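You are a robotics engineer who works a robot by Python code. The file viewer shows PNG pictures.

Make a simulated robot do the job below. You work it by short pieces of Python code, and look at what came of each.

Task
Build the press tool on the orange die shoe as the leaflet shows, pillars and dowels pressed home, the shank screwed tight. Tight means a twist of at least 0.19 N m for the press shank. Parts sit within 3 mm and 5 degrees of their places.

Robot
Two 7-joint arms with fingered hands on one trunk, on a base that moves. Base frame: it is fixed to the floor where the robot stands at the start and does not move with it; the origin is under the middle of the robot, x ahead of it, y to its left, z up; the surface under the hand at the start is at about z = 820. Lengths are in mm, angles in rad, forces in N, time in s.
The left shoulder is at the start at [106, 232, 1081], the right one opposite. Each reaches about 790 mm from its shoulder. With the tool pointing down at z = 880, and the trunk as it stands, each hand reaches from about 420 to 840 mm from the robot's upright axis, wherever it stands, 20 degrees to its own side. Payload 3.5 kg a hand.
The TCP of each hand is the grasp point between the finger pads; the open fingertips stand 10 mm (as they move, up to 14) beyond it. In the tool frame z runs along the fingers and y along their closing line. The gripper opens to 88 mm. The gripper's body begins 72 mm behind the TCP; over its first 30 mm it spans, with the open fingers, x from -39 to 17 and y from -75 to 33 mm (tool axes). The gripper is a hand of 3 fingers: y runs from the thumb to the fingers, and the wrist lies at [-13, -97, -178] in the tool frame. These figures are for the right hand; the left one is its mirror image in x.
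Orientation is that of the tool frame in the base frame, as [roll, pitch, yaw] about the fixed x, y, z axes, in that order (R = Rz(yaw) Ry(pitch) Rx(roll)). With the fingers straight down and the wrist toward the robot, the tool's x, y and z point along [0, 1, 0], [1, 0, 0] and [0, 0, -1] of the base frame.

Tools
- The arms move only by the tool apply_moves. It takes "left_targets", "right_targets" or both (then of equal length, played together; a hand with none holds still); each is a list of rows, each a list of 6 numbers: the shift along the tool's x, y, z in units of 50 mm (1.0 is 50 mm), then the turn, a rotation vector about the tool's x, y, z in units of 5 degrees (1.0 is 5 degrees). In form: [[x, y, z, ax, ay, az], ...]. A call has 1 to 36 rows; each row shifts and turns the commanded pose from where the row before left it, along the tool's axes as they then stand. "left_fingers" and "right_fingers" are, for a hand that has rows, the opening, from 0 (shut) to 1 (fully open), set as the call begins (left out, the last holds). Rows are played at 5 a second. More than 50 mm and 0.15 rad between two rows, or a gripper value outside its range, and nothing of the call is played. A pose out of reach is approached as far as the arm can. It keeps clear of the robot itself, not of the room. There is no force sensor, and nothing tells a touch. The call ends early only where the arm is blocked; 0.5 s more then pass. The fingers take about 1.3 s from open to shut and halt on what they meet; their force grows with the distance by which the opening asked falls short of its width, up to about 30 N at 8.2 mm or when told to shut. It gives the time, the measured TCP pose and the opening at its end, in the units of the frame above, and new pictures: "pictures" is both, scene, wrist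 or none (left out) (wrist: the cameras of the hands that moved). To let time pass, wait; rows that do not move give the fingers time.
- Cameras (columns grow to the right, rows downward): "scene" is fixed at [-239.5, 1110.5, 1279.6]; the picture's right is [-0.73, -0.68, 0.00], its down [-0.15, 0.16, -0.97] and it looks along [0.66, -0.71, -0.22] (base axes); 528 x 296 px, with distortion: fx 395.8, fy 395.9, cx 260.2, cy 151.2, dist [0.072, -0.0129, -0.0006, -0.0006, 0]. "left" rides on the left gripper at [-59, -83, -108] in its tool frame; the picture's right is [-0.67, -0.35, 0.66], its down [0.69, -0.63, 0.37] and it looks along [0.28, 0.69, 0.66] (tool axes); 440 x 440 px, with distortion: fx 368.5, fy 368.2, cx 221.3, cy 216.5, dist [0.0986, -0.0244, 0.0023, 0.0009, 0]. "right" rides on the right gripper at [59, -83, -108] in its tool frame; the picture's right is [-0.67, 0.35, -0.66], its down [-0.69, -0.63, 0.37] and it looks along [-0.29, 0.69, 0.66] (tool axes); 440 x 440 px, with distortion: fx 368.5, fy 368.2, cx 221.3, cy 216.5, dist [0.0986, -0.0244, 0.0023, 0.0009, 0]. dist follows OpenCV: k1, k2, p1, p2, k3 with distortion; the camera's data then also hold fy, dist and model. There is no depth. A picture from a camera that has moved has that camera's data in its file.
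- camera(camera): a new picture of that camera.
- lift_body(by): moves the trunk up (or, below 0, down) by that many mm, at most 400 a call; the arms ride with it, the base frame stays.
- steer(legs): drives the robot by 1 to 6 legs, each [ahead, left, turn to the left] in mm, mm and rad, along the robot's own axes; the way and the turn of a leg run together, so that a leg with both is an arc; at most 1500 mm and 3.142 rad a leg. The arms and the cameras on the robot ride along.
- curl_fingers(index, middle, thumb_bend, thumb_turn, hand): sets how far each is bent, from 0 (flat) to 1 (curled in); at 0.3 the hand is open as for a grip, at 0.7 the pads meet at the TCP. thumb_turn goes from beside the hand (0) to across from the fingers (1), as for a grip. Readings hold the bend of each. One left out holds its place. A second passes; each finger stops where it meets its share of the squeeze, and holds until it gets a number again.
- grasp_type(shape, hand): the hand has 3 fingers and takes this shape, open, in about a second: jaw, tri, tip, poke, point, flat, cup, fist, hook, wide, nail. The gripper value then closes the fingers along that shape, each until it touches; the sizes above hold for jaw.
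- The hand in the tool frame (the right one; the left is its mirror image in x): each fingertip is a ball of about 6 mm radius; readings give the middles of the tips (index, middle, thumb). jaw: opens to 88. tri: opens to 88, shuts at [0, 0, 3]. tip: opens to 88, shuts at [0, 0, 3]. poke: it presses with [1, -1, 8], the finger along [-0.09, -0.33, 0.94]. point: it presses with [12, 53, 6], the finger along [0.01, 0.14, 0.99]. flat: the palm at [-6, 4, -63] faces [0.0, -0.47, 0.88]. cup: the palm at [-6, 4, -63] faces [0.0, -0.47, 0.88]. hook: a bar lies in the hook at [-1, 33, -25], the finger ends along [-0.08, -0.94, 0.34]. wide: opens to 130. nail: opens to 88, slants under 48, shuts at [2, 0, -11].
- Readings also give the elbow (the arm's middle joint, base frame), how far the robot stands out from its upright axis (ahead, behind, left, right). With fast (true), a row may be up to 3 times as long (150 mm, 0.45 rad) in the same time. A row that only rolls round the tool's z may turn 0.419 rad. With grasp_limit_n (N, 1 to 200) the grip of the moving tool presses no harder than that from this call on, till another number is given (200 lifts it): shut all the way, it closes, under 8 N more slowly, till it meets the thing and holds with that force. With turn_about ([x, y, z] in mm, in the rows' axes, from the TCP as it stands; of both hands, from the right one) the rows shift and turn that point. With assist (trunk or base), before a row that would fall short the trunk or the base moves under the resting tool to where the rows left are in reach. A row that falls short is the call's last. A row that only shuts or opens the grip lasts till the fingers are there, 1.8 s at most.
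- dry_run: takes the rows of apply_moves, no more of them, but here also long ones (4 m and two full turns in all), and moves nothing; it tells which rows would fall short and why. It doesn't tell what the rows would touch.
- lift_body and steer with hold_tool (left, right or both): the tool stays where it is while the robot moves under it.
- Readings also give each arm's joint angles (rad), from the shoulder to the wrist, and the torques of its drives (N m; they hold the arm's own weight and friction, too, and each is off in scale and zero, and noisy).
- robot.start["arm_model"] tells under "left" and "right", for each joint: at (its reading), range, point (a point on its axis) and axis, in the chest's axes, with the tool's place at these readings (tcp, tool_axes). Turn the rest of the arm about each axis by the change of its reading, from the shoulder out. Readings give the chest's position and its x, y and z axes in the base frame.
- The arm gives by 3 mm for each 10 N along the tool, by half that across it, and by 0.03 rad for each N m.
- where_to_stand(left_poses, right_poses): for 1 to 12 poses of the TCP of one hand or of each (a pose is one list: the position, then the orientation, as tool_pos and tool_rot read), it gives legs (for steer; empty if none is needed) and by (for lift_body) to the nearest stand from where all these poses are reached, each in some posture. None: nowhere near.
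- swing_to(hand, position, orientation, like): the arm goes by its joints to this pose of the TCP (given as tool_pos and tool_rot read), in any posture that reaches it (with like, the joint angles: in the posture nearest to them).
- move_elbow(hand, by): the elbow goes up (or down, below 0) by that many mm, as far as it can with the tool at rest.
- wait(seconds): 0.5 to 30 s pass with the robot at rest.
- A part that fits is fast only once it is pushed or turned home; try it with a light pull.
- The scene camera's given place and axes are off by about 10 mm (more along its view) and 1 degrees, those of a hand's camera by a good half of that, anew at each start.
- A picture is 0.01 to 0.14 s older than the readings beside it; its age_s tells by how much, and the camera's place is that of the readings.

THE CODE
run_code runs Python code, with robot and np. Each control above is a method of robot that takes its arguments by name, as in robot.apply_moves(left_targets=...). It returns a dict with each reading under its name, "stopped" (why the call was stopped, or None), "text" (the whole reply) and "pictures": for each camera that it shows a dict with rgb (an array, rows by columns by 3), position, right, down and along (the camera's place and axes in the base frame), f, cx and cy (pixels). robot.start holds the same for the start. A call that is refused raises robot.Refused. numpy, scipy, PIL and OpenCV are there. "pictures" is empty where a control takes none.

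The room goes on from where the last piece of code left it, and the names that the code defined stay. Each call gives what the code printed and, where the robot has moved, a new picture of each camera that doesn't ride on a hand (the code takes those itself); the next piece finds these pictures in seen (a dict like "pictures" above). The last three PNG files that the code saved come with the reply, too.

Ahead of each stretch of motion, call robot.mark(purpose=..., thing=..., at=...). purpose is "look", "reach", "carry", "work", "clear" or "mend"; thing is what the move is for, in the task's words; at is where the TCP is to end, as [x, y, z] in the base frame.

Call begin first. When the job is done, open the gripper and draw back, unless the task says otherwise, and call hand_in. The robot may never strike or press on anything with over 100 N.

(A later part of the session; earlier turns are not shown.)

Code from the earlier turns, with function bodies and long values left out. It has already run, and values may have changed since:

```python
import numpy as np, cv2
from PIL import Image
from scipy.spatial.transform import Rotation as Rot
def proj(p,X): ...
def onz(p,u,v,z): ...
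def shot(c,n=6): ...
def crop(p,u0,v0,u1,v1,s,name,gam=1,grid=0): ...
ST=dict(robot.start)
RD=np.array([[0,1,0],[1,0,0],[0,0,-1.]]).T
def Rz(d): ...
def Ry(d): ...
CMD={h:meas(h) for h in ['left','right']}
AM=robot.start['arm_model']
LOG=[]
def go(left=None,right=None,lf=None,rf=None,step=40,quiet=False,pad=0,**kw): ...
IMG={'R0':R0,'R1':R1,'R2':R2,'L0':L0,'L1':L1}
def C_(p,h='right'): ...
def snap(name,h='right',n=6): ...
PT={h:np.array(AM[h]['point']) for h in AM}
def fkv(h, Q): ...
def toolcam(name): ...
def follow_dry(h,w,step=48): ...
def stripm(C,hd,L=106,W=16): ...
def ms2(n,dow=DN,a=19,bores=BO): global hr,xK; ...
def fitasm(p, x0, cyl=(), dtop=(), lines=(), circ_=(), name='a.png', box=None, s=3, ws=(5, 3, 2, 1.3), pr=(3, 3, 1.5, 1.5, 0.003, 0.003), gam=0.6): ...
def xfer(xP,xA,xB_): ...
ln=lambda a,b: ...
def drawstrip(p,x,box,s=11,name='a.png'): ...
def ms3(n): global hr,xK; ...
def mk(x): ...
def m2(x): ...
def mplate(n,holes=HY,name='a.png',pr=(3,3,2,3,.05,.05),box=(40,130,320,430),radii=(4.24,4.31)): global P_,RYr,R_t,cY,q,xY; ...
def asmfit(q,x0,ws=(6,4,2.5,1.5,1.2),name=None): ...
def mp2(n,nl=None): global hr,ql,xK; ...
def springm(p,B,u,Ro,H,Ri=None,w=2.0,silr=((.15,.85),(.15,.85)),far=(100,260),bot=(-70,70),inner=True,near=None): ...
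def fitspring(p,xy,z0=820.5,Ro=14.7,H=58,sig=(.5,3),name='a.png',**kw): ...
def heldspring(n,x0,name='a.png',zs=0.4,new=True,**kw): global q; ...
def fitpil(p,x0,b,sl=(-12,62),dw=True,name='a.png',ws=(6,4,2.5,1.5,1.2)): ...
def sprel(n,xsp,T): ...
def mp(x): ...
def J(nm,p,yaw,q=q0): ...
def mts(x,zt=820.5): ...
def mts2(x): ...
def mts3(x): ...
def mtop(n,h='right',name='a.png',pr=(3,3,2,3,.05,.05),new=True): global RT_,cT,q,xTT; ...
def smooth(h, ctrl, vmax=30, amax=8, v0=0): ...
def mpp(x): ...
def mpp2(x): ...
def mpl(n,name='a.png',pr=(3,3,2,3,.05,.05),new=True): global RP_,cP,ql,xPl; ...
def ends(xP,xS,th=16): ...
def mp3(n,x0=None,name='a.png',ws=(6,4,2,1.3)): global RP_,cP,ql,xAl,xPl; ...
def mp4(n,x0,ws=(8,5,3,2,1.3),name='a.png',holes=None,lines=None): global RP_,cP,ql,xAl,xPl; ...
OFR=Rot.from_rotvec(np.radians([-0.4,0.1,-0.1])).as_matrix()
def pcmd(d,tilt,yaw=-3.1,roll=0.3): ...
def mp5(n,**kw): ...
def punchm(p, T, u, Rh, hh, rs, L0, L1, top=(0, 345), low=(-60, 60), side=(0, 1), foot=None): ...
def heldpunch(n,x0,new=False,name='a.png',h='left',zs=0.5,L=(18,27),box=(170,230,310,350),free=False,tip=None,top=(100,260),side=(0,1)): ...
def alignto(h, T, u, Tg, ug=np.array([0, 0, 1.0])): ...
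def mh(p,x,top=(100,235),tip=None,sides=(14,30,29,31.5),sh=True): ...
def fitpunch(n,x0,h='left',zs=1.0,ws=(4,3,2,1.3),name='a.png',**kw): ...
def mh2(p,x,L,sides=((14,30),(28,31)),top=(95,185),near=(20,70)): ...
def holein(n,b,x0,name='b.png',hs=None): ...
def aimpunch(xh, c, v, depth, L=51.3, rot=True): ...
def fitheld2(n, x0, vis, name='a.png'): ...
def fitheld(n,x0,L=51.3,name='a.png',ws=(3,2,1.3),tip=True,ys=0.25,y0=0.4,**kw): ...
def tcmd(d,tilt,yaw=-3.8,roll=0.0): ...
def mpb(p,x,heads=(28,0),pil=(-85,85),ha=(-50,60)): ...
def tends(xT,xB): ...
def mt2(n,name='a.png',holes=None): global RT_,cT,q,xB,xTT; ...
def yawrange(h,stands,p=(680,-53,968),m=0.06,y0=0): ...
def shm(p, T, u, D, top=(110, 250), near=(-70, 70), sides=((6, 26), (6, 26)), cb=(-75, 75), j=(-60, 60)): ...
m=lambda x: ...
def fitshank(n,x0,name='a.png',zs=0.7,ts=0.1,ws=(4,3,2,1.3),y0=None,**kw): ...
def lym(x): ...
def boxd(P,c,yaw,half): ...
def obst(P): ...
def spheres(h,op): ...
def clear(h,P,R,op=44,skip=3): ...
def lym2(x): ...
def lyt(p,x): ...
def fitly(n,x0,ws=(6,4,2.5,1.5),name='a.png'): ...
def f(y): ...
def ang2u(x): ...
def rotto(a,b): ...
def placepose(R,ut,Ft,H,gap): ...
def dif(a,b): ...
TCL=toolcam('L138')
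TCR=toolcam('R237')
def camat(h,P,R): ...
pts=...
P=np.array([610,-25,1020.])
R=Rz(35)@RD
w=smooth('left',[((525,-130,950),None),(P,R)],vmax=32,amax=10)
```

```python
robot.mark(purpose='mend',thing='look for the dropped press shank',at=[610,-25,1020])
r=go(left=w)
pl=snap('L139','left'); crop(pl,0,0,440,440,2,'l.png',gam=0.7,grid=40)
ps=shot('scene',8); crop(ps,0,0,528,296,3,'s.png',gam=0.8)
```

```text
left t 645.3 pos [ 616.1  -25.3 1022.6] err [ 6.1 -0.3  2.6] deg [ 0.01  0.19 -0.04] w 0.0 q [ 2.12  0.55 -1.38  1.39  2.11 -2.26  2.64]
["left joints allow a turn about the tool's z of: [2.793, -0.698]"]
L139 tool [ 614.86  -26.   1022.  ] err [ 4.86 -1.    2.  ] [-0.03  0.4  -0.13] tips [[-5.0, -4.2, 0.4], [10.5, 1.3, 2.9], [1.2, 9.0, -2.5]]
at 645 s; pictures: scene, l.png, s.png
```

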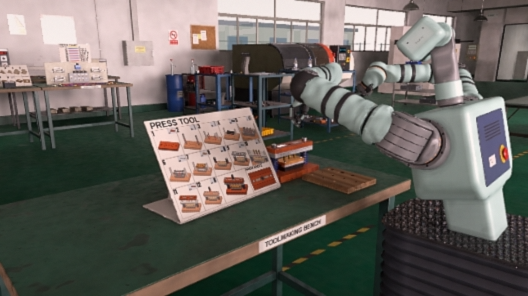

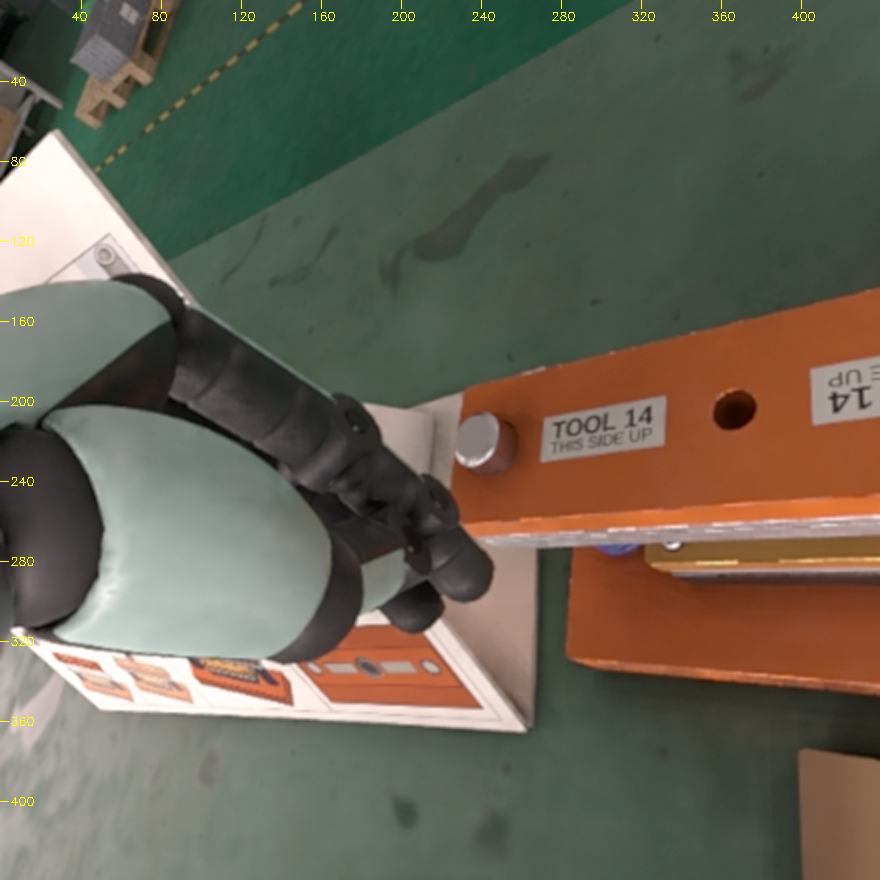

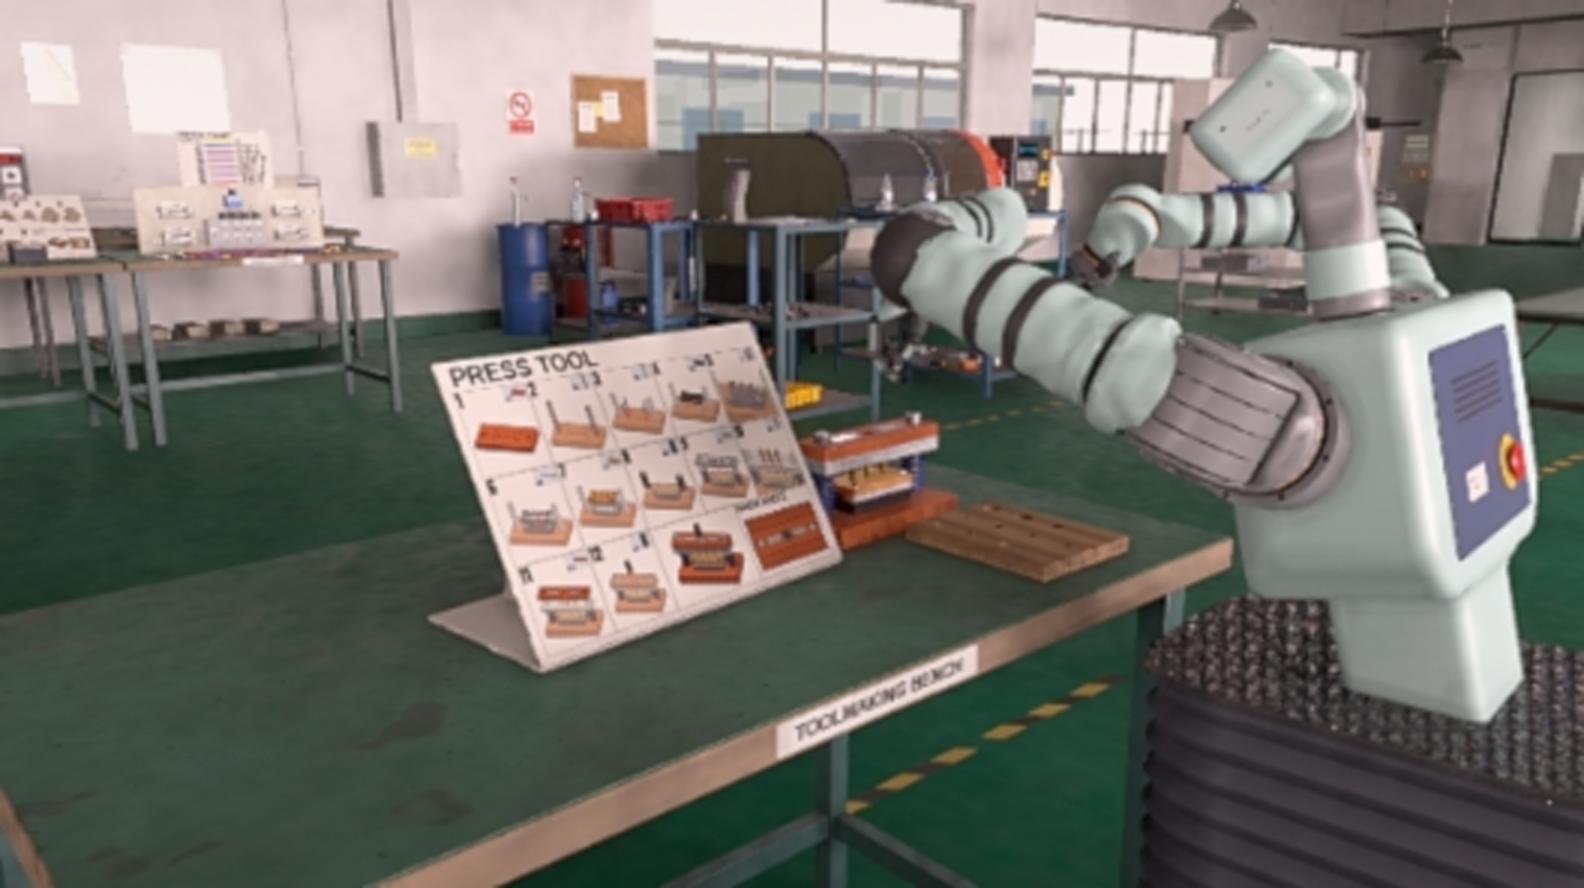

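```python
def raybox(o,X,c,yaw,half):
    o_=(o-np.array(c))@Rz(yaw); d=(X-o)@Rz(yaw); d=np.where(np.abs(d)<1e-9,1e-9,d); h=np.array(half)
    t1=(-h-o_)/d; t2=(h-o_)/d; tn=np.minimum(t1,t2).max(1); tf=np.maximum(t1,t2).min(1)
    return (tn<tf)&(tf>0)&(tn<0.999)
def rayleaf(o,X):
    n=np.array([-0.870,0,0.492]); t=np.array([0.492,0,0.870]); p0=np.array([600,96,821.]); d=X-o
    s=((p0-o)@n)/(d@n+1e-9); Q=o+s[:,None]*d-p0
    return (s>0)&(s<1)&(Q@t>0)&(Q@t<305)&(Q[:,1]>0)&(Q[:,1]<425)
BOX=[((492,-102,830),-5.5,(100,80,10)),((680,-52,832.5),-3.8,(60,112,12.2)),((680,-53,922),-3.8,(29,106,15)),((680,-53,865),-3.8,(30,60,22)),((745,390,800),-6,(350,735,20))]
def handmask(uv,h):
    u=uv[:,0] if h=='left' else 440-uv[:,0]; v=uv[:,1]
    return (v>135)&(v<350)&(u<np.minimum(100+(v-135)*1.1,275))
def vis(c,X,h=None,extra=[]):
    uv=proj(c,X); H,W=c['rgb'].shape[:2]; ok=(uv[:,0]>3)&(uv[:,0]<W-3)&(uv[:,1]>3)&(uv[:,1]<H-3)
    if h: ok&=~handmask(uv,h)
    o=np.array(c['position'],float)
    for b in BOX+extra: ok&=~raybox(o,X,*b)
    return ok&~rayleaf(o,X)
gx,gy=np.meshgrid(np.arange(300,1100,8),np.arange(-400,700,8),indexing='ij'); XB=np.c_[gx.ravel(),gy.ravel(),np.full(gx.size,840.)]
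onb=boxd(XB*[1,1,0]+[0,0,800],*BOX[-1])<0
cams=[(ps,None),(C_(IMG['L138'],'left'),'left'),(C_(IMG['R237'],'right'),'right'),(C_(IMG['L139'],'left'),'left')]
cov=np.zeros(len(XB),bool)
for c,h in cams: cov|=vis(c,XB,h)
im=np.where(cov,220,60).reshape(gx.shape).astype(np.uint8); im[~onb.reshape(gx.shape)]=0
Image.fromarray(cv2.resize(im[::-1,::-1],None,fx=6,fy=6,interpolation=0)).save('cov.png')
fx,fy=np.meshgrid(np.arange(-500,1800,20),np.arange(-1400,1200,20),indexing='ij'); XF=np.c_[fx.ravel(),fy.ravel(),np.full(fx.size,15.)]
cf=np.zeros(len(XF),bool)
for c,h in cams: cf|=vis(c,XF,h,[((0,-27,300),0,(260,260,300))])
im=np.where(cf,220,60).reshape(fx.shape).astype(np.uint8); im[(boxd(XF*[1,1,0]+[0,0,800],*BOX[-1])<0).reshape(fx.shape)]//=2
Image.fromarray(cv2.resize(im[::-1,::-1],None,fx=6,fy=6,interpolation=0)).save('covf.png')
```

```text
at 645 s; pictures: cov.png, covf.png
```

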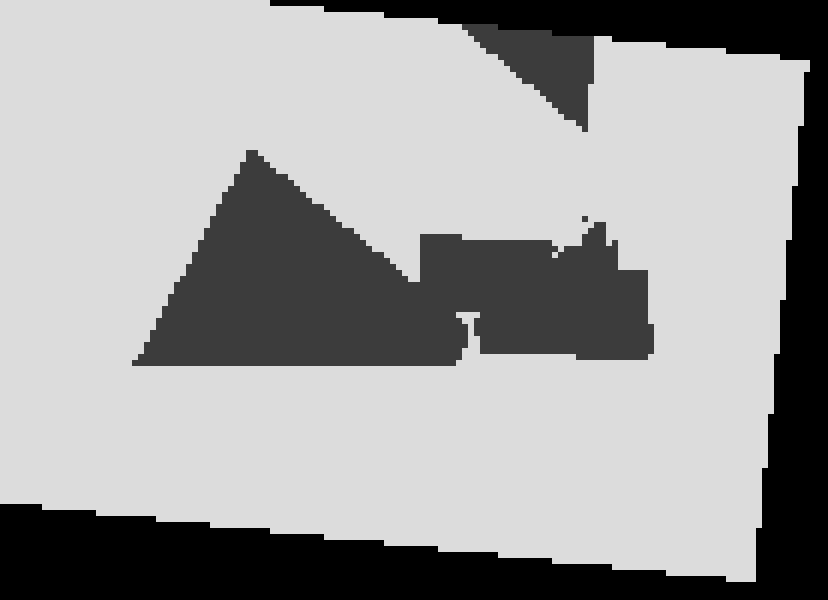

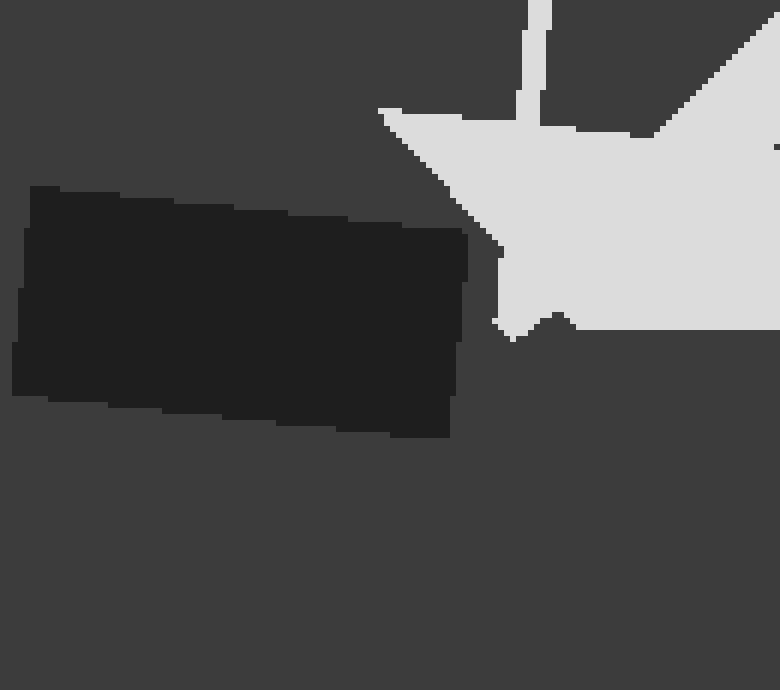

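```python
rem=XB[onb&~cov]; 
inside=np.zeros(len(rem),bool)
for b in BOX[:4]: inside|=boxd(rem,*b)<12
rem=rem[~inside]; wt=np.where((rem[:,1]<90)&(rem[:,0]<800),4,1.0); print(len(rem))
cp=np.array(ST['chest position']); cR=np.array(ST['chest axes']).T
rng=np.random.default_rng(0); res=[]
def spread(h,q0,sig,n):
    rg=np.array(AM[h]['range']); Q=np.clip(q0+rng.normal(size=(n,7))*sig,rg[:,0]+.12,rg[:,1]-.12); Q[:,3]=np.maximum(Q[:,3],0.6)
    P,R,_,_=fkv(h,Q); return Q,cp+P@cR.T,cR@R
for h in ('left','right'):
    q0=np.array(ST[h+'_joint angles']); Q,P,R=spread(h,q0,0.45,6000)
    for q,p,r in zip(Q,P,R):
        if p[2]<960 or p[0]<550: continue
        s=(vis(camat(h,p,r),rem,h)*wt).sum()/wt.sum()
        if s>0.55 and clear(h,p,r,44,0)[0]>45: res.append((s-0.08*np.linalg.norm(q-q0),s,h,q,p,r))
res.sort(key=lambda a:-a[0])
for a in res[:12]: print(round(a[0],2),round(a[1],2),a[2],a[3].round(2),a[4].round(),np.degrees(Rot.from_matrix(a[5]@RD.T).as_rotvec()).round(), camat(a[2],a[4],a[5])['position'].round())
```

```text
1490
at 645 s; pictures: none, as the robot has not moved
```

```python
res=[]
for h in ('left','right'):
    q0=np.array(ST[h+'_joint angles']); Q,P,R=spread(h,q0,0.7,40000)
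    k=(P[:,2]>900)&(P[:,0]>600)&(P[:,1]<80)
    for q,p,r in zip(Q[k],P[k],R[k]):
        c=camat(h,p,r)
        if c['along'][2]>-0.2 or c['along'][1]<0: continue
        s=(vis(c,rem,h)*wt).sum()/wt.sum()
        if s>0.3 and clear(h,p,r,44,0)[0]>40: res.append((s-0.08*np.linalg.norm(q-q0),s,h,q,p,r))
res.sort(key=lambda a:-a[0])
for hh in ('left','right'):
  for a in [a for a in res if a[2]==hh][:8]: print(round(a[0],2),round(a[1],2),a[2],a[3].round(2),a[4].round(),np.degrees(Rot.from_matrix(a[5]@RD.T).as_rotvec()).round(), camat(a[2],a[4],a[5])['position'].round())
```

```text
0.33 0.4 left [ 2.14  0.05 -1.26  0.6   2.12 -2.35  2.88] [ 631. -124. 1007.] [-10.   5.  60.] [ 641. -204. 1131.]
0.3 0.4 left [ 2.49 -0.03 -1.77  0.6   2.44 -2.    2.88] [ 602. -191. 1076.] [-22.  -7.  60.] [ 582. -263. 1204.]
0.3 0.39 left [ 1.99  0.21 -0.79  0.6   1.81 -2.62  2.88] [ 690.  -10. 1035.] [-12.   6.  68.] [ 712.  -84. 1160.]
0.29 0.37 left [ 2.34  0.29 -1.19  0.6   2.35 -2.43  2.72] [ 631.  -75. 1160.] [-19.  10.  54.] [ 635. -134. 1295.]
0.29 0.38 left [ 2.38  0.38 -1.91  0.69  2.61 -1.88  2.83] [ 697.  -20. 1086.] [-31.   5.  80.] [ 713.  -56. 1228.]
0.29 0.39 left [ 2.16  0.24 -1.53  0.6   2.74 -2.74  2.88] [ 627.   -3. 1013.] [ 9. 17. 62.] [ 676. -102. 1111.]
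0.29 0.34 left [ 2.37  0.84 -0.97  1.11  1.98 -2.12  2.88] [ 640.   63. 1358.] [-58. -10.  58.] [ 574.   57. 1489.]
0.28 0.35 left [ 2.1   0.58 -0.92  0.8   2.27 -2.35  2.88] [ 682.   23. 1147.] [-37.  21.  68.] [ 703.   18. 1292.]
0.52 0.67 right [ 1.75  1.07 -0.91  0.6  -1.47  2.03 -2.77] [ 678. -299. 1144.] [ 74.  46. -26.] [ 690. -406. 1259.]
0.47 0.59 right [ 1.54  1.5  -1.07  1.11 -0.94  1.59 -2.88] [ 620. -369. 1111.] [ 74.  31. -17.] [ 596. -472. 1228.]
0.45 0.64 right [ 2.56  1.44 -2.45  1.05 -0.24  1.61 -1.84] [ 642. -371. 1226.] [101.  68. -79.] [ 641. -520. 1278.]
0.44 0.6 right [ 2.21  1.31 -2.    1.08 -0.81  1.31 -1.6 ] [ 710. -328. 1098.] [ 80.  41. -88.] [ 706. -431. 1217.]
0.43 0.57 right [ 2.4   1.38 -2.06  0.94 -0.73  1.64 -2.88] [ 632. -342. 1208.] [ 66.  28. -23.] [ 606. -423. 1340.]
0.43 0.58 right [ 1.84  0.92 -1.19  1.16 -1.66  1.32 -1.31] [ 732. -110. 1054.] [ 69.  34. -70.] [ 731. -185. 1193.]
0.43 0.56 right [ 1.73  1.21 -1.05  0.64 -1.19  1.61 -2.76] [ 715. -368. 1142.] [ 78.  23. -28.] [ 671. -465. 1258.]
0.42 0.56 right [ 1.69  1.46 -1.64  1.21 -0.3   0.99 -2.88] [ 683. -351. 1023.] [ 84.  23. -30.] [ 634. -456. 1129.]
at 645 s; pictures: none, as the robot has not moved
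```

```python
h='right'; q0=np.array(ST[h+'_joint angles']); best=[a for a in res if a[2]==h][0]; qb=best[3]; sb=-1
rg=np.array(AM[h]['range'])
for it in range(12):
    Q,P,R=spread(h,qb,0.2*0.8**it,300)
    for q,p,r in zip(Q,P,R):
        if q[3]<0.8 or (np.minimum(q-rg[:,0],rg[:,1]-q)<0.25).any(): continue
        s=(vis(camat(h,p,r),rem,h)*wt).sum()/wt.sum(); sc=s-0.06*np.linalg.norm(q-q0)-0.0003*np.linalg.norm(p-CMD[h][0])
        if sc>sb and clear(h,p,r,44,0)[0]>45: sb=sc; qb=q; B=(s,p,r)
print(sb,B[0],qb.round(2),B[1].round(),np.degrees(Rot.from_matrix(B[2]@RD.T).as_rotvec()).round())
w=smooth('right',[(B[1],B[2])],vmax=32,amax=10); print(len(w),follow_dry('right',w))
v=vis(camat(h,B[1],B[2]),XB,h); im=np.where(cov,220,np.where(v,140,60)).reshape(gx.shape).astype(np.uint8); im[~onb.reshape(gx.shape)]=0
Image.fromarray(cv2.resize(im[::-1,::-1],None,fx=6,fy=6,interpolation=0)).save('cov.png')
```

```text
0.6329081874138772 0.7927829414980864 [ 1.69  1.02 -1.33  0.81 -0.99  1.43 -2.15] [ 737. -234. 1016.] [ 77.  50. -56.]
21 (21, 'every row is in reach\nright fingertips at the last pose, as now bent (base frame): [[757.0, -233.0, 994.0], [744.0, -233.0, 989.0], [731.0, -231.0, 1045.0]]')
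at 645 s; pictures: scene, cov.png
```

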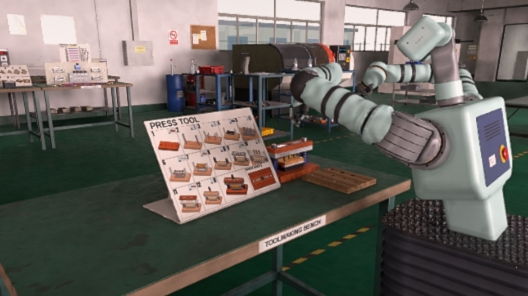

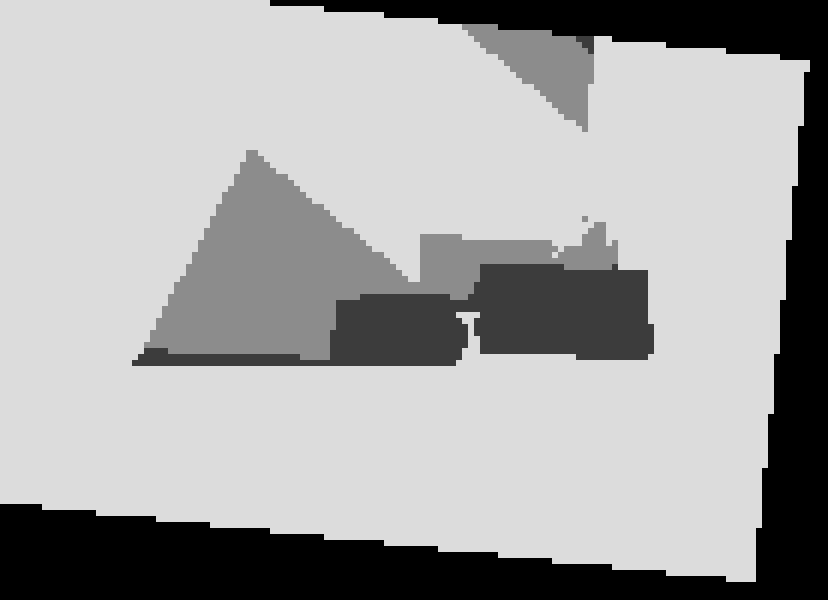

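```python
print(min(clear('right',a,b,44,0) for a,b,c in w))
robot.mark(purpose='mend',thing='look for the dropped press shank',at=B[1].round().tolist())
r=go(right=w)
pr=snap('R238','right'); crop(pr,0,0,440,440,2,'r.png',gam=0.7,grid=40)
```

```text
(83, 'tool', 1)
right t 650.5 pos [ 741.5 -233.9 1020.2] err [4.36 0.27 4.22] deg [-0.23 -0.18  0.19] w 43.7 q [ 1.72  1.03 -1.35  0.81 -0.98  1.43 -2.14]
["right joints allow a turn about the tool's z of: [0.175, -1.047]"]
R238 tool [ 742.32 -233.38 1020.87] err [5.18 0.79 4.89] [-0.15 -0.2   0.1 ] tips [[4.8, 28.3, 3.0], [-9.1, 28.5, 3.3], [-0.6, -29.4, 1.7]]
at 651 s; pictures: scene, r.png
```

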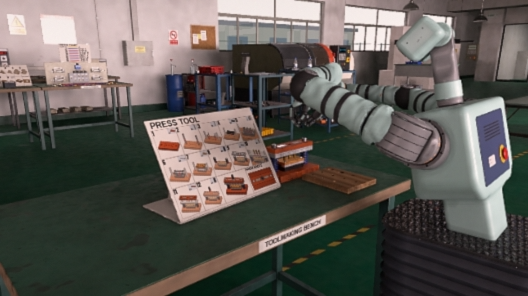

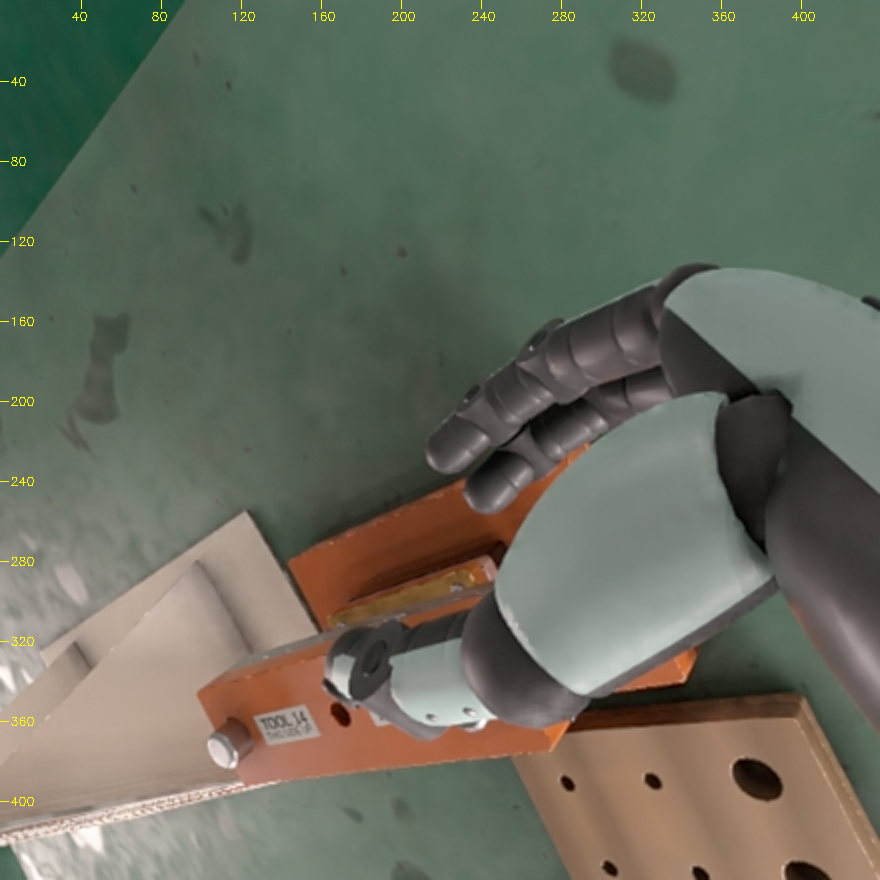

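```python
print([k for k in IMG if not k[0] in 'LR'][-20:])
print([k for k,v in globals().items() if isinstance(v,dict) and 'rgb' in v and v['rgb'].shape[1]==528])
ps=shot('scene',16)
crop(ps,270,60,380,140,10,'s.png',gam=0.7,grid=20)
crop(ps,250,170,528,296,5,'s2.png',gam=0.55,grid=20)
for z in (15,100,150,200,300):
    print(z, robot.where_to_stand(right_poses=[[300,-700,z,np.pi,0,np.pi/2]])['text'][:300])
```

```text
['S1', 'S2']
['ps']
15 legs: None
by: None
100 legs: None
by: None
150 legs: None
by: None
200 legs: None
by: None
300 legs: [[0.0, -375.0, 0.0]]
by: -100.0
at 651 s; pictures: scene, s.png, s2.png
```

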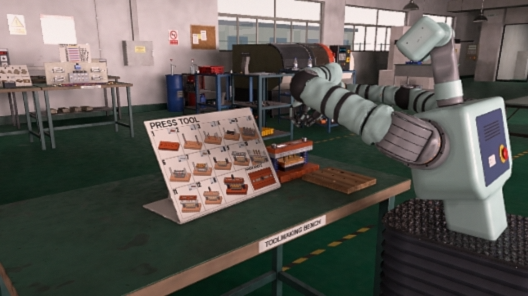

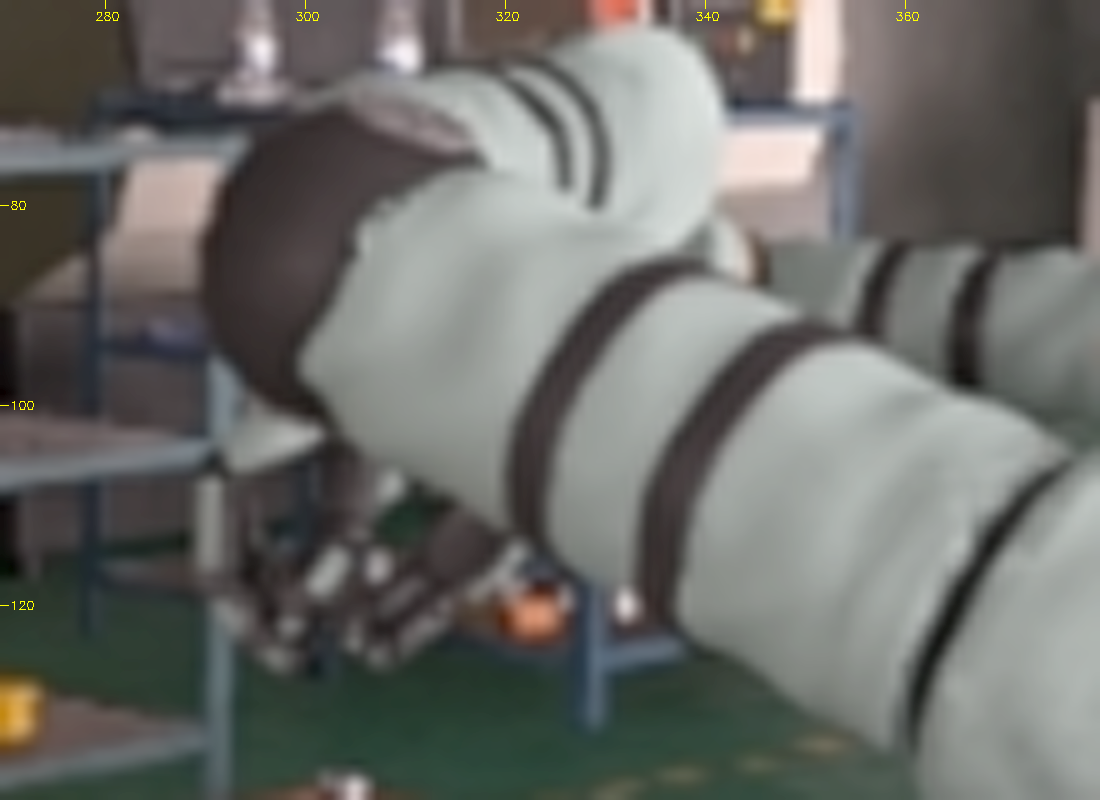

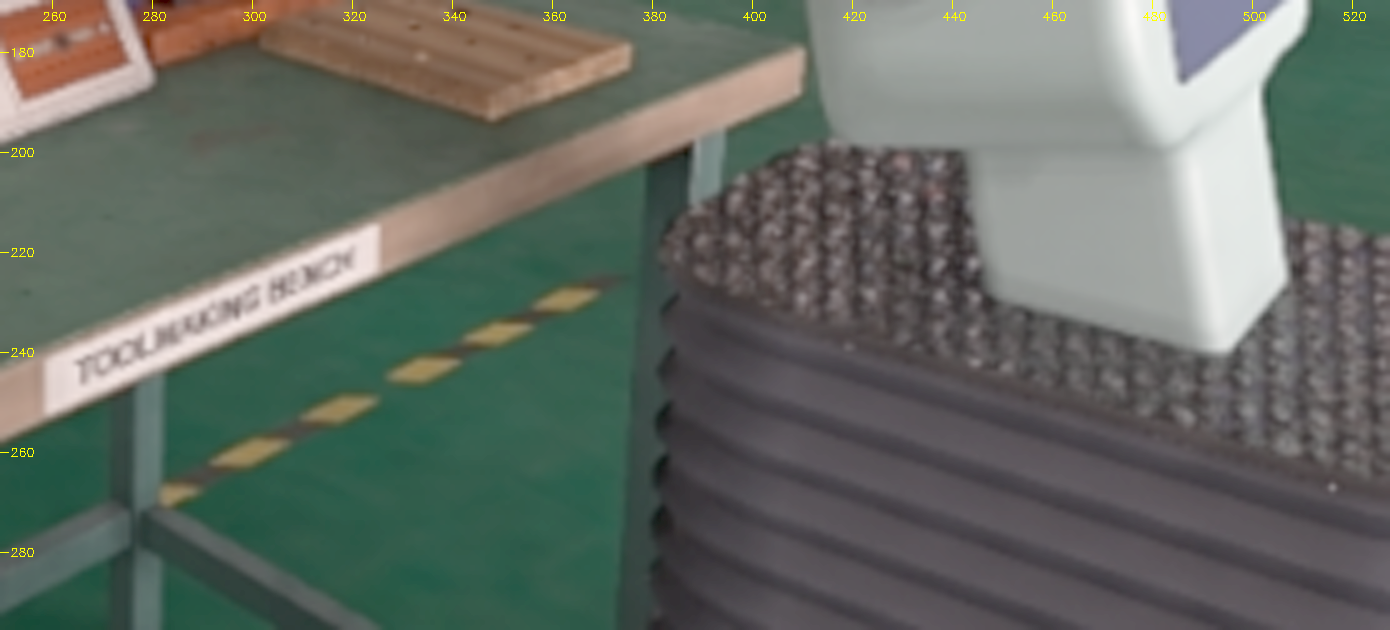

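```python
for z in (600,650,700): print(z,[onz(ps,u,v,z).round().tolist() for u,v in [(383,220),(410,199),(420,238),(515,267),(447,229),(493,240),(507,225),(525,216)]])
BASE=((30,-27,325),0,(255,245,325)); TRUNK=((50,-27,900),0,(110,135,260))
bx,by=np.meshgrid(np.arange(-210,280,20),np.arange(-260,210,20),indexing='ij'); XT=np.c_[bx.ravel(),by.ravel(),np.full(bx.size,665.)]
XT=XT[boxd(XT,*TRUNK)>5]; XT=XT[~vis(ps,XT,None,[TRUNK])]
k=(XF[:,0]>-400)&(XF[:,0]<1200)&(XF[:,1]>-1100)&(XF[:,1]<700)&~cf&(boxd(XF,*BASE)>10); XFs=XF[k][::5]
wf=np.exp(-((XFs[:,0]-400)**2+(XFs[:,1]+300)**2)/2/450**2); wf/=wf.sum()
print(len(XT),len(XFs))
def score(h,p,r):
    c=camat(h,p,r); return vis(c,XT,h,[TRUNK]).mean(), (vis(c,XFs,h,[TRUNK,BASE])*wf).sum()
h='right'; q0=np.array(ST[h+'_joint angles']); qn=np.array([1.6,1.4,-1.2,1.7,-1.5,1.2,-2.2])
Q,P,R=spread(h,qn,0.9,30000); k=(P[:,2]>700)&(P[:,1]<-280)&(P[:,0]>150)&((P[:,2]>900)|(P[:,1]<-480)); res=[]
for q,p,r in zip(Q[k],P[k],R[k]):
    if camat(h,p,r)['along'][2]>-0.4: continue
    a,b=score(h,p,r); res.append((0.4*a+b-0.03*np.linalg.norm(q-q0),a,b,q,p,r))
res.sort(key=lambda a:-a[0])
for a in res[:10]: c=camat(h,a[4],a[5]); print(np.round(a[:3],2),a[3].round(2),a[4].round(),np.degrees(Rot.from_matrix(a[5]@RD.T).as_rotvec()).round(), c['position'].round(),c['along'].round(2))
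```

```text
600 [[473.0, -443.0, 600.0], [499.0, -786.0, 600.0], [288.0, -375.0, 600.0], [-21.0, -373.0, 600.0], [243.0, -535.0, 600.0], [84.0, -551.0, 600.0], [81.0, -750.0, 600.0], [50.0, -917.0, 600.0]]
650 [[420.0, -328.0, 650.0], [444.0, -646.0, 650.0], [249.0, -265.0, 650.0], [-37.0, -264.0, 650.0], [207.0, -414.0, 650.0], [60.0, -428.0, 650.0], [57.0, -613.0, 650.0], [29.0, -767.0, 650.0]]
700 [[368.0, -214.0, 700.0], [390.0, -507.0, 700.0], [211.0, -156.0, 700.0], [-53.0, -155.0, 700.0], [172.0, -293.0, 700.0], [36.0, -306.0, 700.0], [34.0, -476.0, 700.0], [7.0, -618.0, 700.0]]
362 1108
[0.79 0.36 0.72] [ 2.34  2.29 -1.91  0.73 -2.24  2.56 -2.76] [ 264. -740. 1010.] [  76.   34. -120.] [ 259. -834. 1136.] [ 0.01  0.47 -0.88]
[0.72 0.35 0.62] [ 1.96  1.49 -2.09  0.6  -1.37  2.28 -2.54] [ 550. -569. 1013.] [  56.   51. -101.] [ 601. -655. 1134.] [-0.29  0.43 -0.86]
[0.71 0.3  0.65] [ 0.69  2.45 -1.25  1.33 -0.75  1.92 -2.88] [ 325. -608. 1064.] [ 65.  40. -89.] [ 346. -688. 1198.] [-0.07  0.39 -0.92]
[0.69 0.12 0.72] [ 0.52  2.1  -0.44  0.6  -1.96  2.74 -2.59] [ 362. -694. 1128.] [  67.   33. -132.] [ 373. -784. 1256.] [-0.12  0.44 -0.89]
[0.68 0.31 0.62] [ 1.02  2.28 -0.78  1.09 -1.63  2.55 -2.88] [ 353. -587. 1173.] [ 58.  38. -85.] [ 381. -652. 1314.] [-0.11  0.29 -0.95]
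[0.66 0.25 0.63] [ 2.16  1.69 -1.7   0.6  -2.46  2.74 -2.88] [ 459. -654. 1102.] [  48.   34. -110.] [ 506. -707. 1243.] [-0.28  0.19 -0.94]
[0.66 0.16 0.63] [ 1.41  2.06 -1.75  1.25 -0.97  1.44 -1.71] [ 427. -668.  906.] [  76.   31. -135.] [ 418. -762. 1032.] [-0.    0.48 -0.88]
[0.66 0.03 0.71] [ 0.89  2.45 -1.58  0.65 -1.3   2.74 -2.88] [ 192. -712. 1173.] [  86.   28. -135.] [ 162. -807. 1295.] [ 0.13  0.49 -0.86]
[0.64 0.41 0.54] [ 1.2   2.45 -2.21  1.52 -0.63  1.48 -2.74] [ 162. -624.  876.] [  75.   42. -116.] [ 167. -728.  994.] [-0.05  0.54 -0.84]
[0.63 0.12 0.63] [ 1.67  2.15 -2.1   0.9  -1.22  2.03 -2.88] [ 281. -705.  945.] [  64.   42. -102.] [ 306. -791. 1074.] [-0.13  0.42 -0.9 ]
at 651 s; pictures: none, as the robot has not moved
```

```python
BASE=((30,-27,417),0,(215,165,417))
k=(XF[:,0]>-400)&(XF[:,0]<1200)&(XF[:,1]>-1100)&(XF[:,1]<700)&~cf&(boxd(XF,*BASE)>10); XFs=XF[k][::5]
wf=np.exp(-((XFs[:,0]-400)**2+(XFs[:,1]+300)**2)/2/450**2); wf/=wf.sum()
def score(h,p,r): return (vis(camat(h,p,r),XFs,h,[TRUNK,BASE])*wf).sum()
outs=[]
for st in (1,0,2):
    qb=res[st][3]; sb=-1
    for it in range(12):
        Q,P,R=spread(h,qb,0.3*0.8**it,250)
        for q,p,r in zip(Q,P,R):
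            if q[3]<0.8 or (np.minimum(q-rg[:,0],rg[:,1]-q)<0.25).any() or (p[2]<900 and p[1]>-480): continue
            s=score(h,p,r); sc=s-0.06*np.linalg.norm(q-q0)-0.0002*np.linalg.norm(p-CMD[h][0])
            if sc>sb: sb=sc; qb=q; B=(s,p,r)
    c=camat(h,B[1],B[2]); w=smooth('right',[(B[1],B[2])],vmax=36,amax=10); outs.append(B)
    print(round(sb,2),round(B[0],2),qb.round(2),B[1].round(),np.degrees(Rot.from_matrix(B[2]@RD.T).as_rotvec()).round(),c['position'].round(),c['along'].round(2),len(w),follow_dry('right',w))
```

```text
0.52 0.68 [ 1.79  1.64 -1.8   0.83 -1.55  2.02 -1.8 ] [ 533. -620.  960.] [  55.   36. -135.] [ 569. -705. 1087.] [-0.28  0.41 -0.87] 15 (15, 'every row is in reach\nright fingertips at the last pose, as now bent (base frame): [[525.0, -631.0, 939.0], [516.0, -620.0, 942.0], [556.0, -611.0, 982.0]]')
0.51 0.69 [ 2.08  1.67 -2.07  0.83 -1.62  2.09 -1.7 ] [ 514. -641.  995.] [  54.   30. -145.] [ 545. -724. 1125.] [-0.27  0.4  -0.88] 16 (16, 'every row is in reach\nright fingertips at the last pose, as now bent (base frame): [[503.0, -651.0, 975.0], [496.0, -639.0, 978.0], [540.0, -634.0, 1015.0]]')
0.5 0.73 [ 0.81  2.22 -1.26  0.83 -1.21  2.14 -2.24] [ 307. -736. 1054.] [  67.   28. -141.] [ 311. -822. 1185.] [-0.1   0.43 -0.9 ] 22 (22, 'every row is in reach\nright fingertips at the last pose, as now bent (base frame): [[298.0, -743.0, 1031.0], [292.0, -731.0, 1033.0], [328.0, -729.0, 1078.0]]')
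at 651 s; pictures: scene
```

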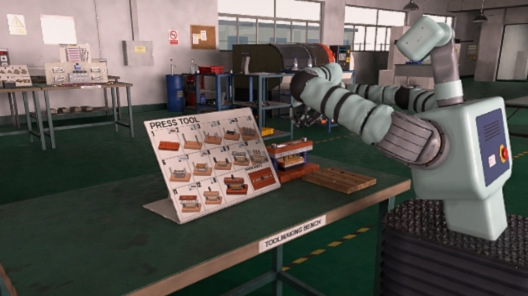

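```python
B=outs[0]; w=smooth('right',[(B[1],B[2])],vmax=36,amax=10)
robot.mark(purpose='mend',thing='look for the dropped press shank',at=B[1].round().tolist())
r=go(right=w)
pr=snap('R239','right'); crop(pr,0,0,440,440,2,'r.png',gam=0.7,grid=40)
```

```text
right t 654.6 pos [ 537.7 -618.5  962. ] err [4.43 1.88 2.18] deg [-0.01 -0.05 -0.22] w 43.7 q [ 1.79  1.66 -1.75  0.85 -1.59  2.05 -1.79]
["right joints allow a turn about the tool's z of: [0.175, -1.745]"]
R239 tool [ 539.29 -619.43  962.56] err [6.02 0.96 2.74] [ 0.11 -0.24 -0.08] tips [[4.8, 28.3, 3.0], [-9.1, 28.5, 3.3], [-0.6, -29.4, 1.7]]
at 655 s; pictures: scene, r.png
```

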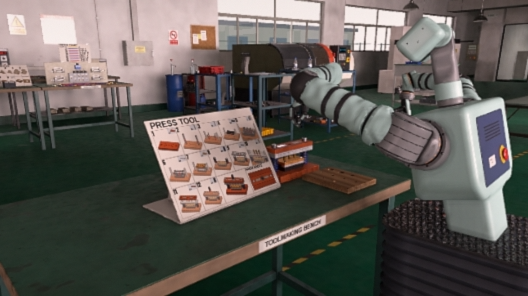

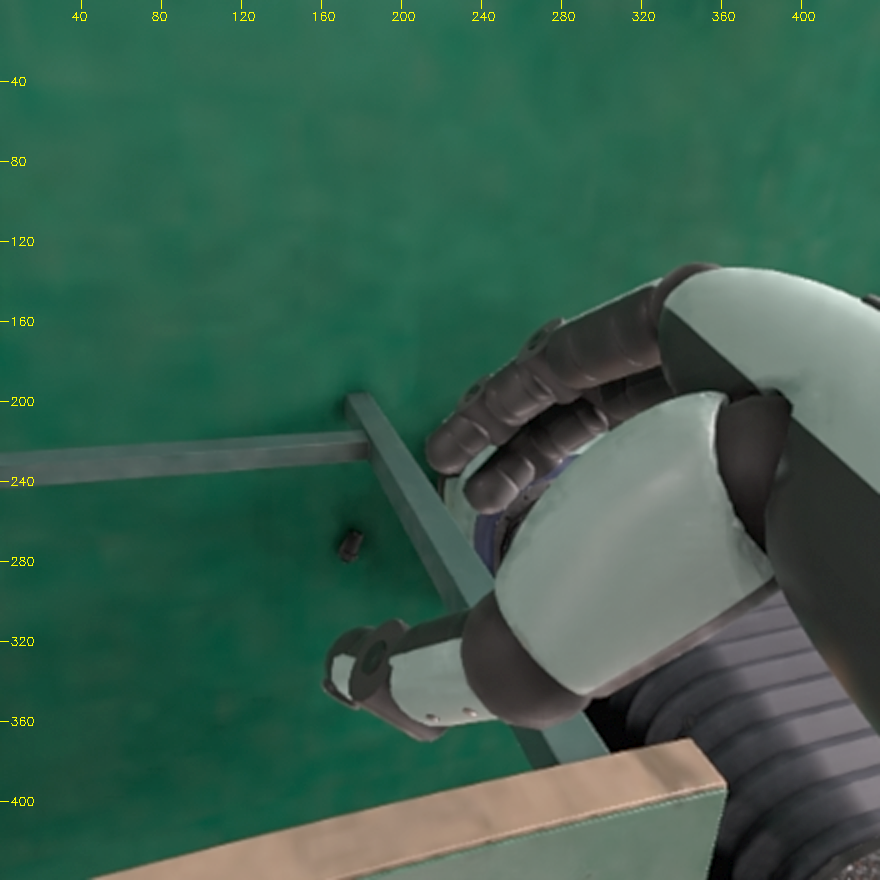

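```python
pr=C_(shot('right',16),'right'); crop(pr,150,245,205,300,16,'r.png',gam=0.55,grid=10)
print('shank',onz(pr,175,272,14).round(),'leg foot',onz(pr,179,203,0).round(), 'base',onz(pr,222,245,60).round())
import re
S=set()
for t in LOG:
    a=re.search(r'trunk travel left \(down, up\): (.*)',t); b=re.search(r'chest position: (.*)',t); c=re.search(r'chest axes: (.*)',t)
    if a and b and c: S.add((round(eval(a.group(1))[0]/5)*5,round(eval(b.group(1))[2]/5)*5,round(np.degrees(np.arcsin(-eval(c.group(1))[0][2])))))
print(sorted(S))
print({k:v for k,v in robot.start.items() if k not in('pictures','arm_model','text')})
print(robot.start['text'][:3000])
```

```text
shank [409. -17.  14.] leg foot [ 374. -261.    0.] base [ 252. -114.   60.]
[(-150, 1065, 14), (-150, 1065, 15), (-150, 1070, 14)]
{'stopped': None, 't': 0.0, 'left_tool_pos': [563.3, 112.3, 1145.2], 'left_tool_rot': [-3.14, 0.0, 1.572], 'left_gripper_width': 87.6, 'left_shape': 'jaw', 'left_bend': [0.3, 0.3, 0.3, 0.97], 'left_fingertips': [[-5.0, 49.0, 1.5], [9.2, 49.7, 3.1], [0.1, -50.0, 1.5]], 'left_joint angles': [2.032, 0.984, -0.974, 1.635, 2.112, -2.159, 1.813], 'left_joint torques': [11.07, 2.39, 5.19, -1.08, -0.31, 0.11, -0.07], 'left_elbow': [354.5, 358.6, 1193.3], 'right_tool_pos': [479.0, -291.3, 1154.5], 'right_tool_rot': [-3.14, -0.003, 1.572], 'right_gripper_width': 87.5, 'right_shape': 'jaw', 'right_bend': [0.3, 0.3, 0.3, 0.97], 'right_fingertips': [[5.5, 49.0, 1.8], [-9.7, 50.2, 3.0], [0.4, -50.4, 0.2]], 'right_joint angles': [1.859, 1.609, -0.808, 1.939, -2.189, 2.047, -3.009], 'right_joint torques': [9.91, 1.76, 4.6, -2.02, -0.17, -0.28, 0.08], 'right_elbow': [225.2, -492.9, 1180.3], 'trunk travel left (down, up)': [-150.0, 305.0], 'robot x, y, heading': [4.9, 0.4, -0.001], 'stands out': [626.0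, 234.0, 429.0, 559.0], 'chest position': [48.1, -0.5, 1066.5], 'chest axes': [[0.9694, 0.0002, -0.2456], [0.0, 1.0, 0.0007], [0.2456, -0.0007, 0.9694]]}
t: 0.0
left_tool_pos: [563.3, 112.3, 1145.2]
left_tool_rot: [-3.14, 0.0, 1.572]
left_gripper_width: 87.6
left_shape: jaw
left_bend: [0.3, 0.3, 0.3, 0.97]
left_fingertips: [[-5.0, 49.0, 1.5], [9.2, 49.7, 3.1], [0.1, -50.0, 1.5]]
left_joint angles: [2.032, 0.984, -0.974, 1.635, 2.112, -2.159, 1.813]
left_joint torques: [11.07, 2.39, 5.19, -1.08, -0.31, 0.11, -0.07]
left_elbow: [354.5, 358.6, 1193.3]
right_tool_pos: [479.0, -291.3, 1154.5]
right_tool_rot: [-3.14, -0.003, 1.572]
right_gripper_width: 87.5
right_shape: jaw
right_bend: [0.3, 0.3, 0.3, 0.97]
right_fingertips: [[5.5, 49.0, 1.8], [-9.7, 50.2, 3.0], [0.4, -50.4, 0.2]]
right_joint angles: [1.859, 1.609, -0.808, 1.939, -2.189, 2.047, -3.009]
right_joint torques: [9.91, 1.76, 4.6, -2.02, -0.17, -0.28, 0.08]
right_elbow: [225.2, -492.9, 1180.3]
trunk travel left (down, up): [-150.0, 305.0]
robot x, y, heading: [4.9, 0.4, -0.001]
stands out: [626.0, 234.0, 429.0, 559.0]
chest position: [48.1, -0.5, 1066.5]
chest axes: [[0.9694, 0.0002, -0.2456], [0.0, 1.0, 0.0007], [0.2456, -0.0007, 0.9694]]
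at 655 s; pictures: r.png
```

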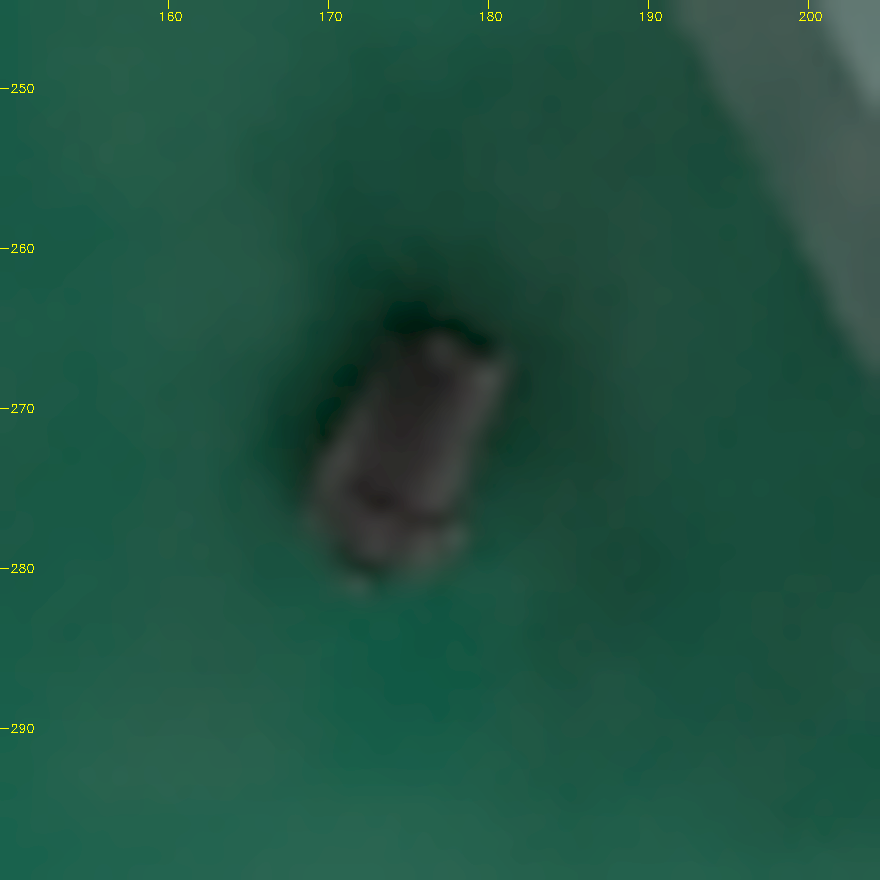

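```python
def rpy(R): return Rot.from_matrix(R).as_euler('xyz').tolist()
h='right'
Q=rng.uniform(rg[:,0]+0.03,rg[:,1]-0.03,size=(200000,7)); P,R,PP,A=fkv(h,Q); Pw=cp+P@cR.T-[0,0,150]
i=np.argsort(Pw[:,2])[:6]
for j in i: print(Pw[j].round(),Q[j].round(2),np.degrees(Rot.from_matrix(cR@R[j]@RD.T).as_rotvec()).round())
print('shoulder',(cp+cR@PT[h][1]).round(), [np.linalg.norm(PT[h][a]-PT[h][b]).round() for a,b in [(1,3),(3,5)]],np.linalg.norm(np.array(AM[h]['tcp'])-PT[h][5]))
import time
for z in (260,240,220,200,180,160,140):
    ok=[]
    for yaw in (0,90,-90):
        R=Rz(yaw)@Ry(-28)@RD
        t=robot.where_to_stand(right_poses=[[100,-900,z]+rpy(R)]); ok.append((yaw,t.get('legs'),t.get('by')))
    print(z,ok)
```

```text
[ 137. -193.  120.] [ 0.27 -0.2   1.25  0.2  -2.59  0.13  0.16] [-18.  23.  66.]
[ 166. -304.  122.] [ 0.13 -0.06  0.66  0.4   2.73  0.01 -2.72] [  6.  22. -36.]
[ 116. -298.  122.] [ 0.04 -0.05  0.55  0.42 -2.77  0.4  -0.76] [-47.  -1. 153.]
[  96. -351.  122.] [ 0.33  0.04  2.35  0.27 -1.84 -0.09  1.17] [ 13.  28. -91.]
[ 189. -306.  122.] [ 0.19 -0.05  0.59  0.32  0.37  0.15 -0.82] [ -7.  20. -12.]
[ 188. -337.  122.] [ 0.27 -0.01  1.24  0.25 -2.64  0.35 -0.54] [-39.  14.  99.]
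shoulder [ 140. -262. 1078.] [np.float64(302.0), np.float64(287.0)] 202.8991375043275
260 [(0, None, None), (90, None, None), (-90, None, None)]
240 [(0, None, None), (90, None, None), (-90, None, None)]
220 [(0, None, None), (90, None, None), (-90, None, None)]
200 [(0, None, None), (90, None, None), (-90, None, None)]
180 [(0, None, None), (90, None, None), (-90, None, None)]
160 [(0, None, None), (90, None, None), (-90, None, None)]
140 [(0, None, None), (90, None, None), (-90, None, None)]
at 655 s; pictures: scene
```

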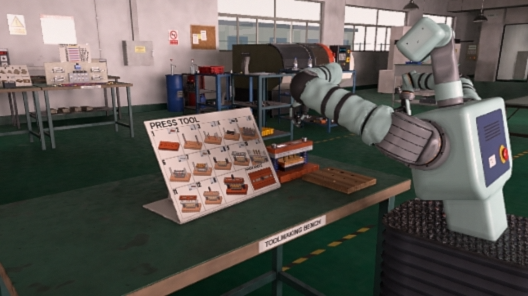

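```python
for z in (300,260,240,220,200,180,160,140):
    ok=[]
    for yaw,tl in ((0,28),(90,28),(-90,28),(0,0),(0,14)):
        R=Rz(yaw)@Ry(tl)@RD
        t=robot.where_to_stand(right_poses=[[100,-900,z]+rpy(R)]); ok.append((yaw,tl,t.get('legs'),t.get('by')))
    print(z,ok)
print(t['text'])
```

```text
300 [(0, 28, [[0.0, -525.0, 0.0]], -100.0), (90, 28, [[0.0, -525.0, 0.0]], -100.0), (-90, 28, [[0.0, -525.0, 0.0]], -100.0), (0, 0, [[-150.0, -600.0, 0.0]], -100.0), (0, 14, [[-75.0, -525.0, 0.0]], -100.0)]
260 [(0, 28, [[-75.0, -600.0, 0.0]], -100.0), (90, 28, [[-75.0, -600.0, 0.0]], -100.0), (-90, 28, [[-75.0, -600.0, 0.0]], -100.0), (0, 0, [[-150.0, -600.0, 0.0]], -100.0), (0, 14, [[-150.0, -600.0, 0.0]], -100.0)]
240 [(0, 28, [[-75.0, -600.0, 0.0]], -100.0), (90, 28, [[-75.0, -525.0, 0.0]], -100.0), (-90, 28, [[-75.0, -600.0, 0.0]], -100.0), (0, 0, [[-150.0, -600.0, 0.0]], -100.0), (0, 14, [[-150.0, -600.0, 0.0]], -100.0)]
220 [(0, 28, [[-75.0, -600.0, 0.0]], -100.0), (90, 28, [[-75.0, -525.0, 0.0]], -100.0), (-90, 28, [[-75.0, -600.0, 0.0]], -100.0), (0, 0, [[-150.0, -600.0, 0.0]], -100.0), (0, 14, [[-150.0, -600.0, 0.0]], -100.0)]
200 [(0, 28, [[-75.0, -600.0, 0.0]], -100.0), (90, 28, [[-75.0, -525.0, 0.0]], -100.0), (-90, 28, [[-75.0, -600.0, 0.0]], -100.0), (0, 0, None, None), (0, 14, [[-150.0, -600.0, 0.0]], -100.0)]
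180 [(0, 28, None, None), (90, 28, None, None), (-90, 28, None, None), (0, 0, None, None), (0, 14, None, None)]
160 [(0, 28, None, None), (90, 28, None, None), (-90, 28, None, None), (0, 0, None, None), (0, 14, None, None)]
140 [(0, 28, None, None), (90, 28, None, None), (-90, 28, None, None), (0, 0, None, None), (0, 14, None, None)]
legs: None
by: None
at 655 s; pictures: scene
```

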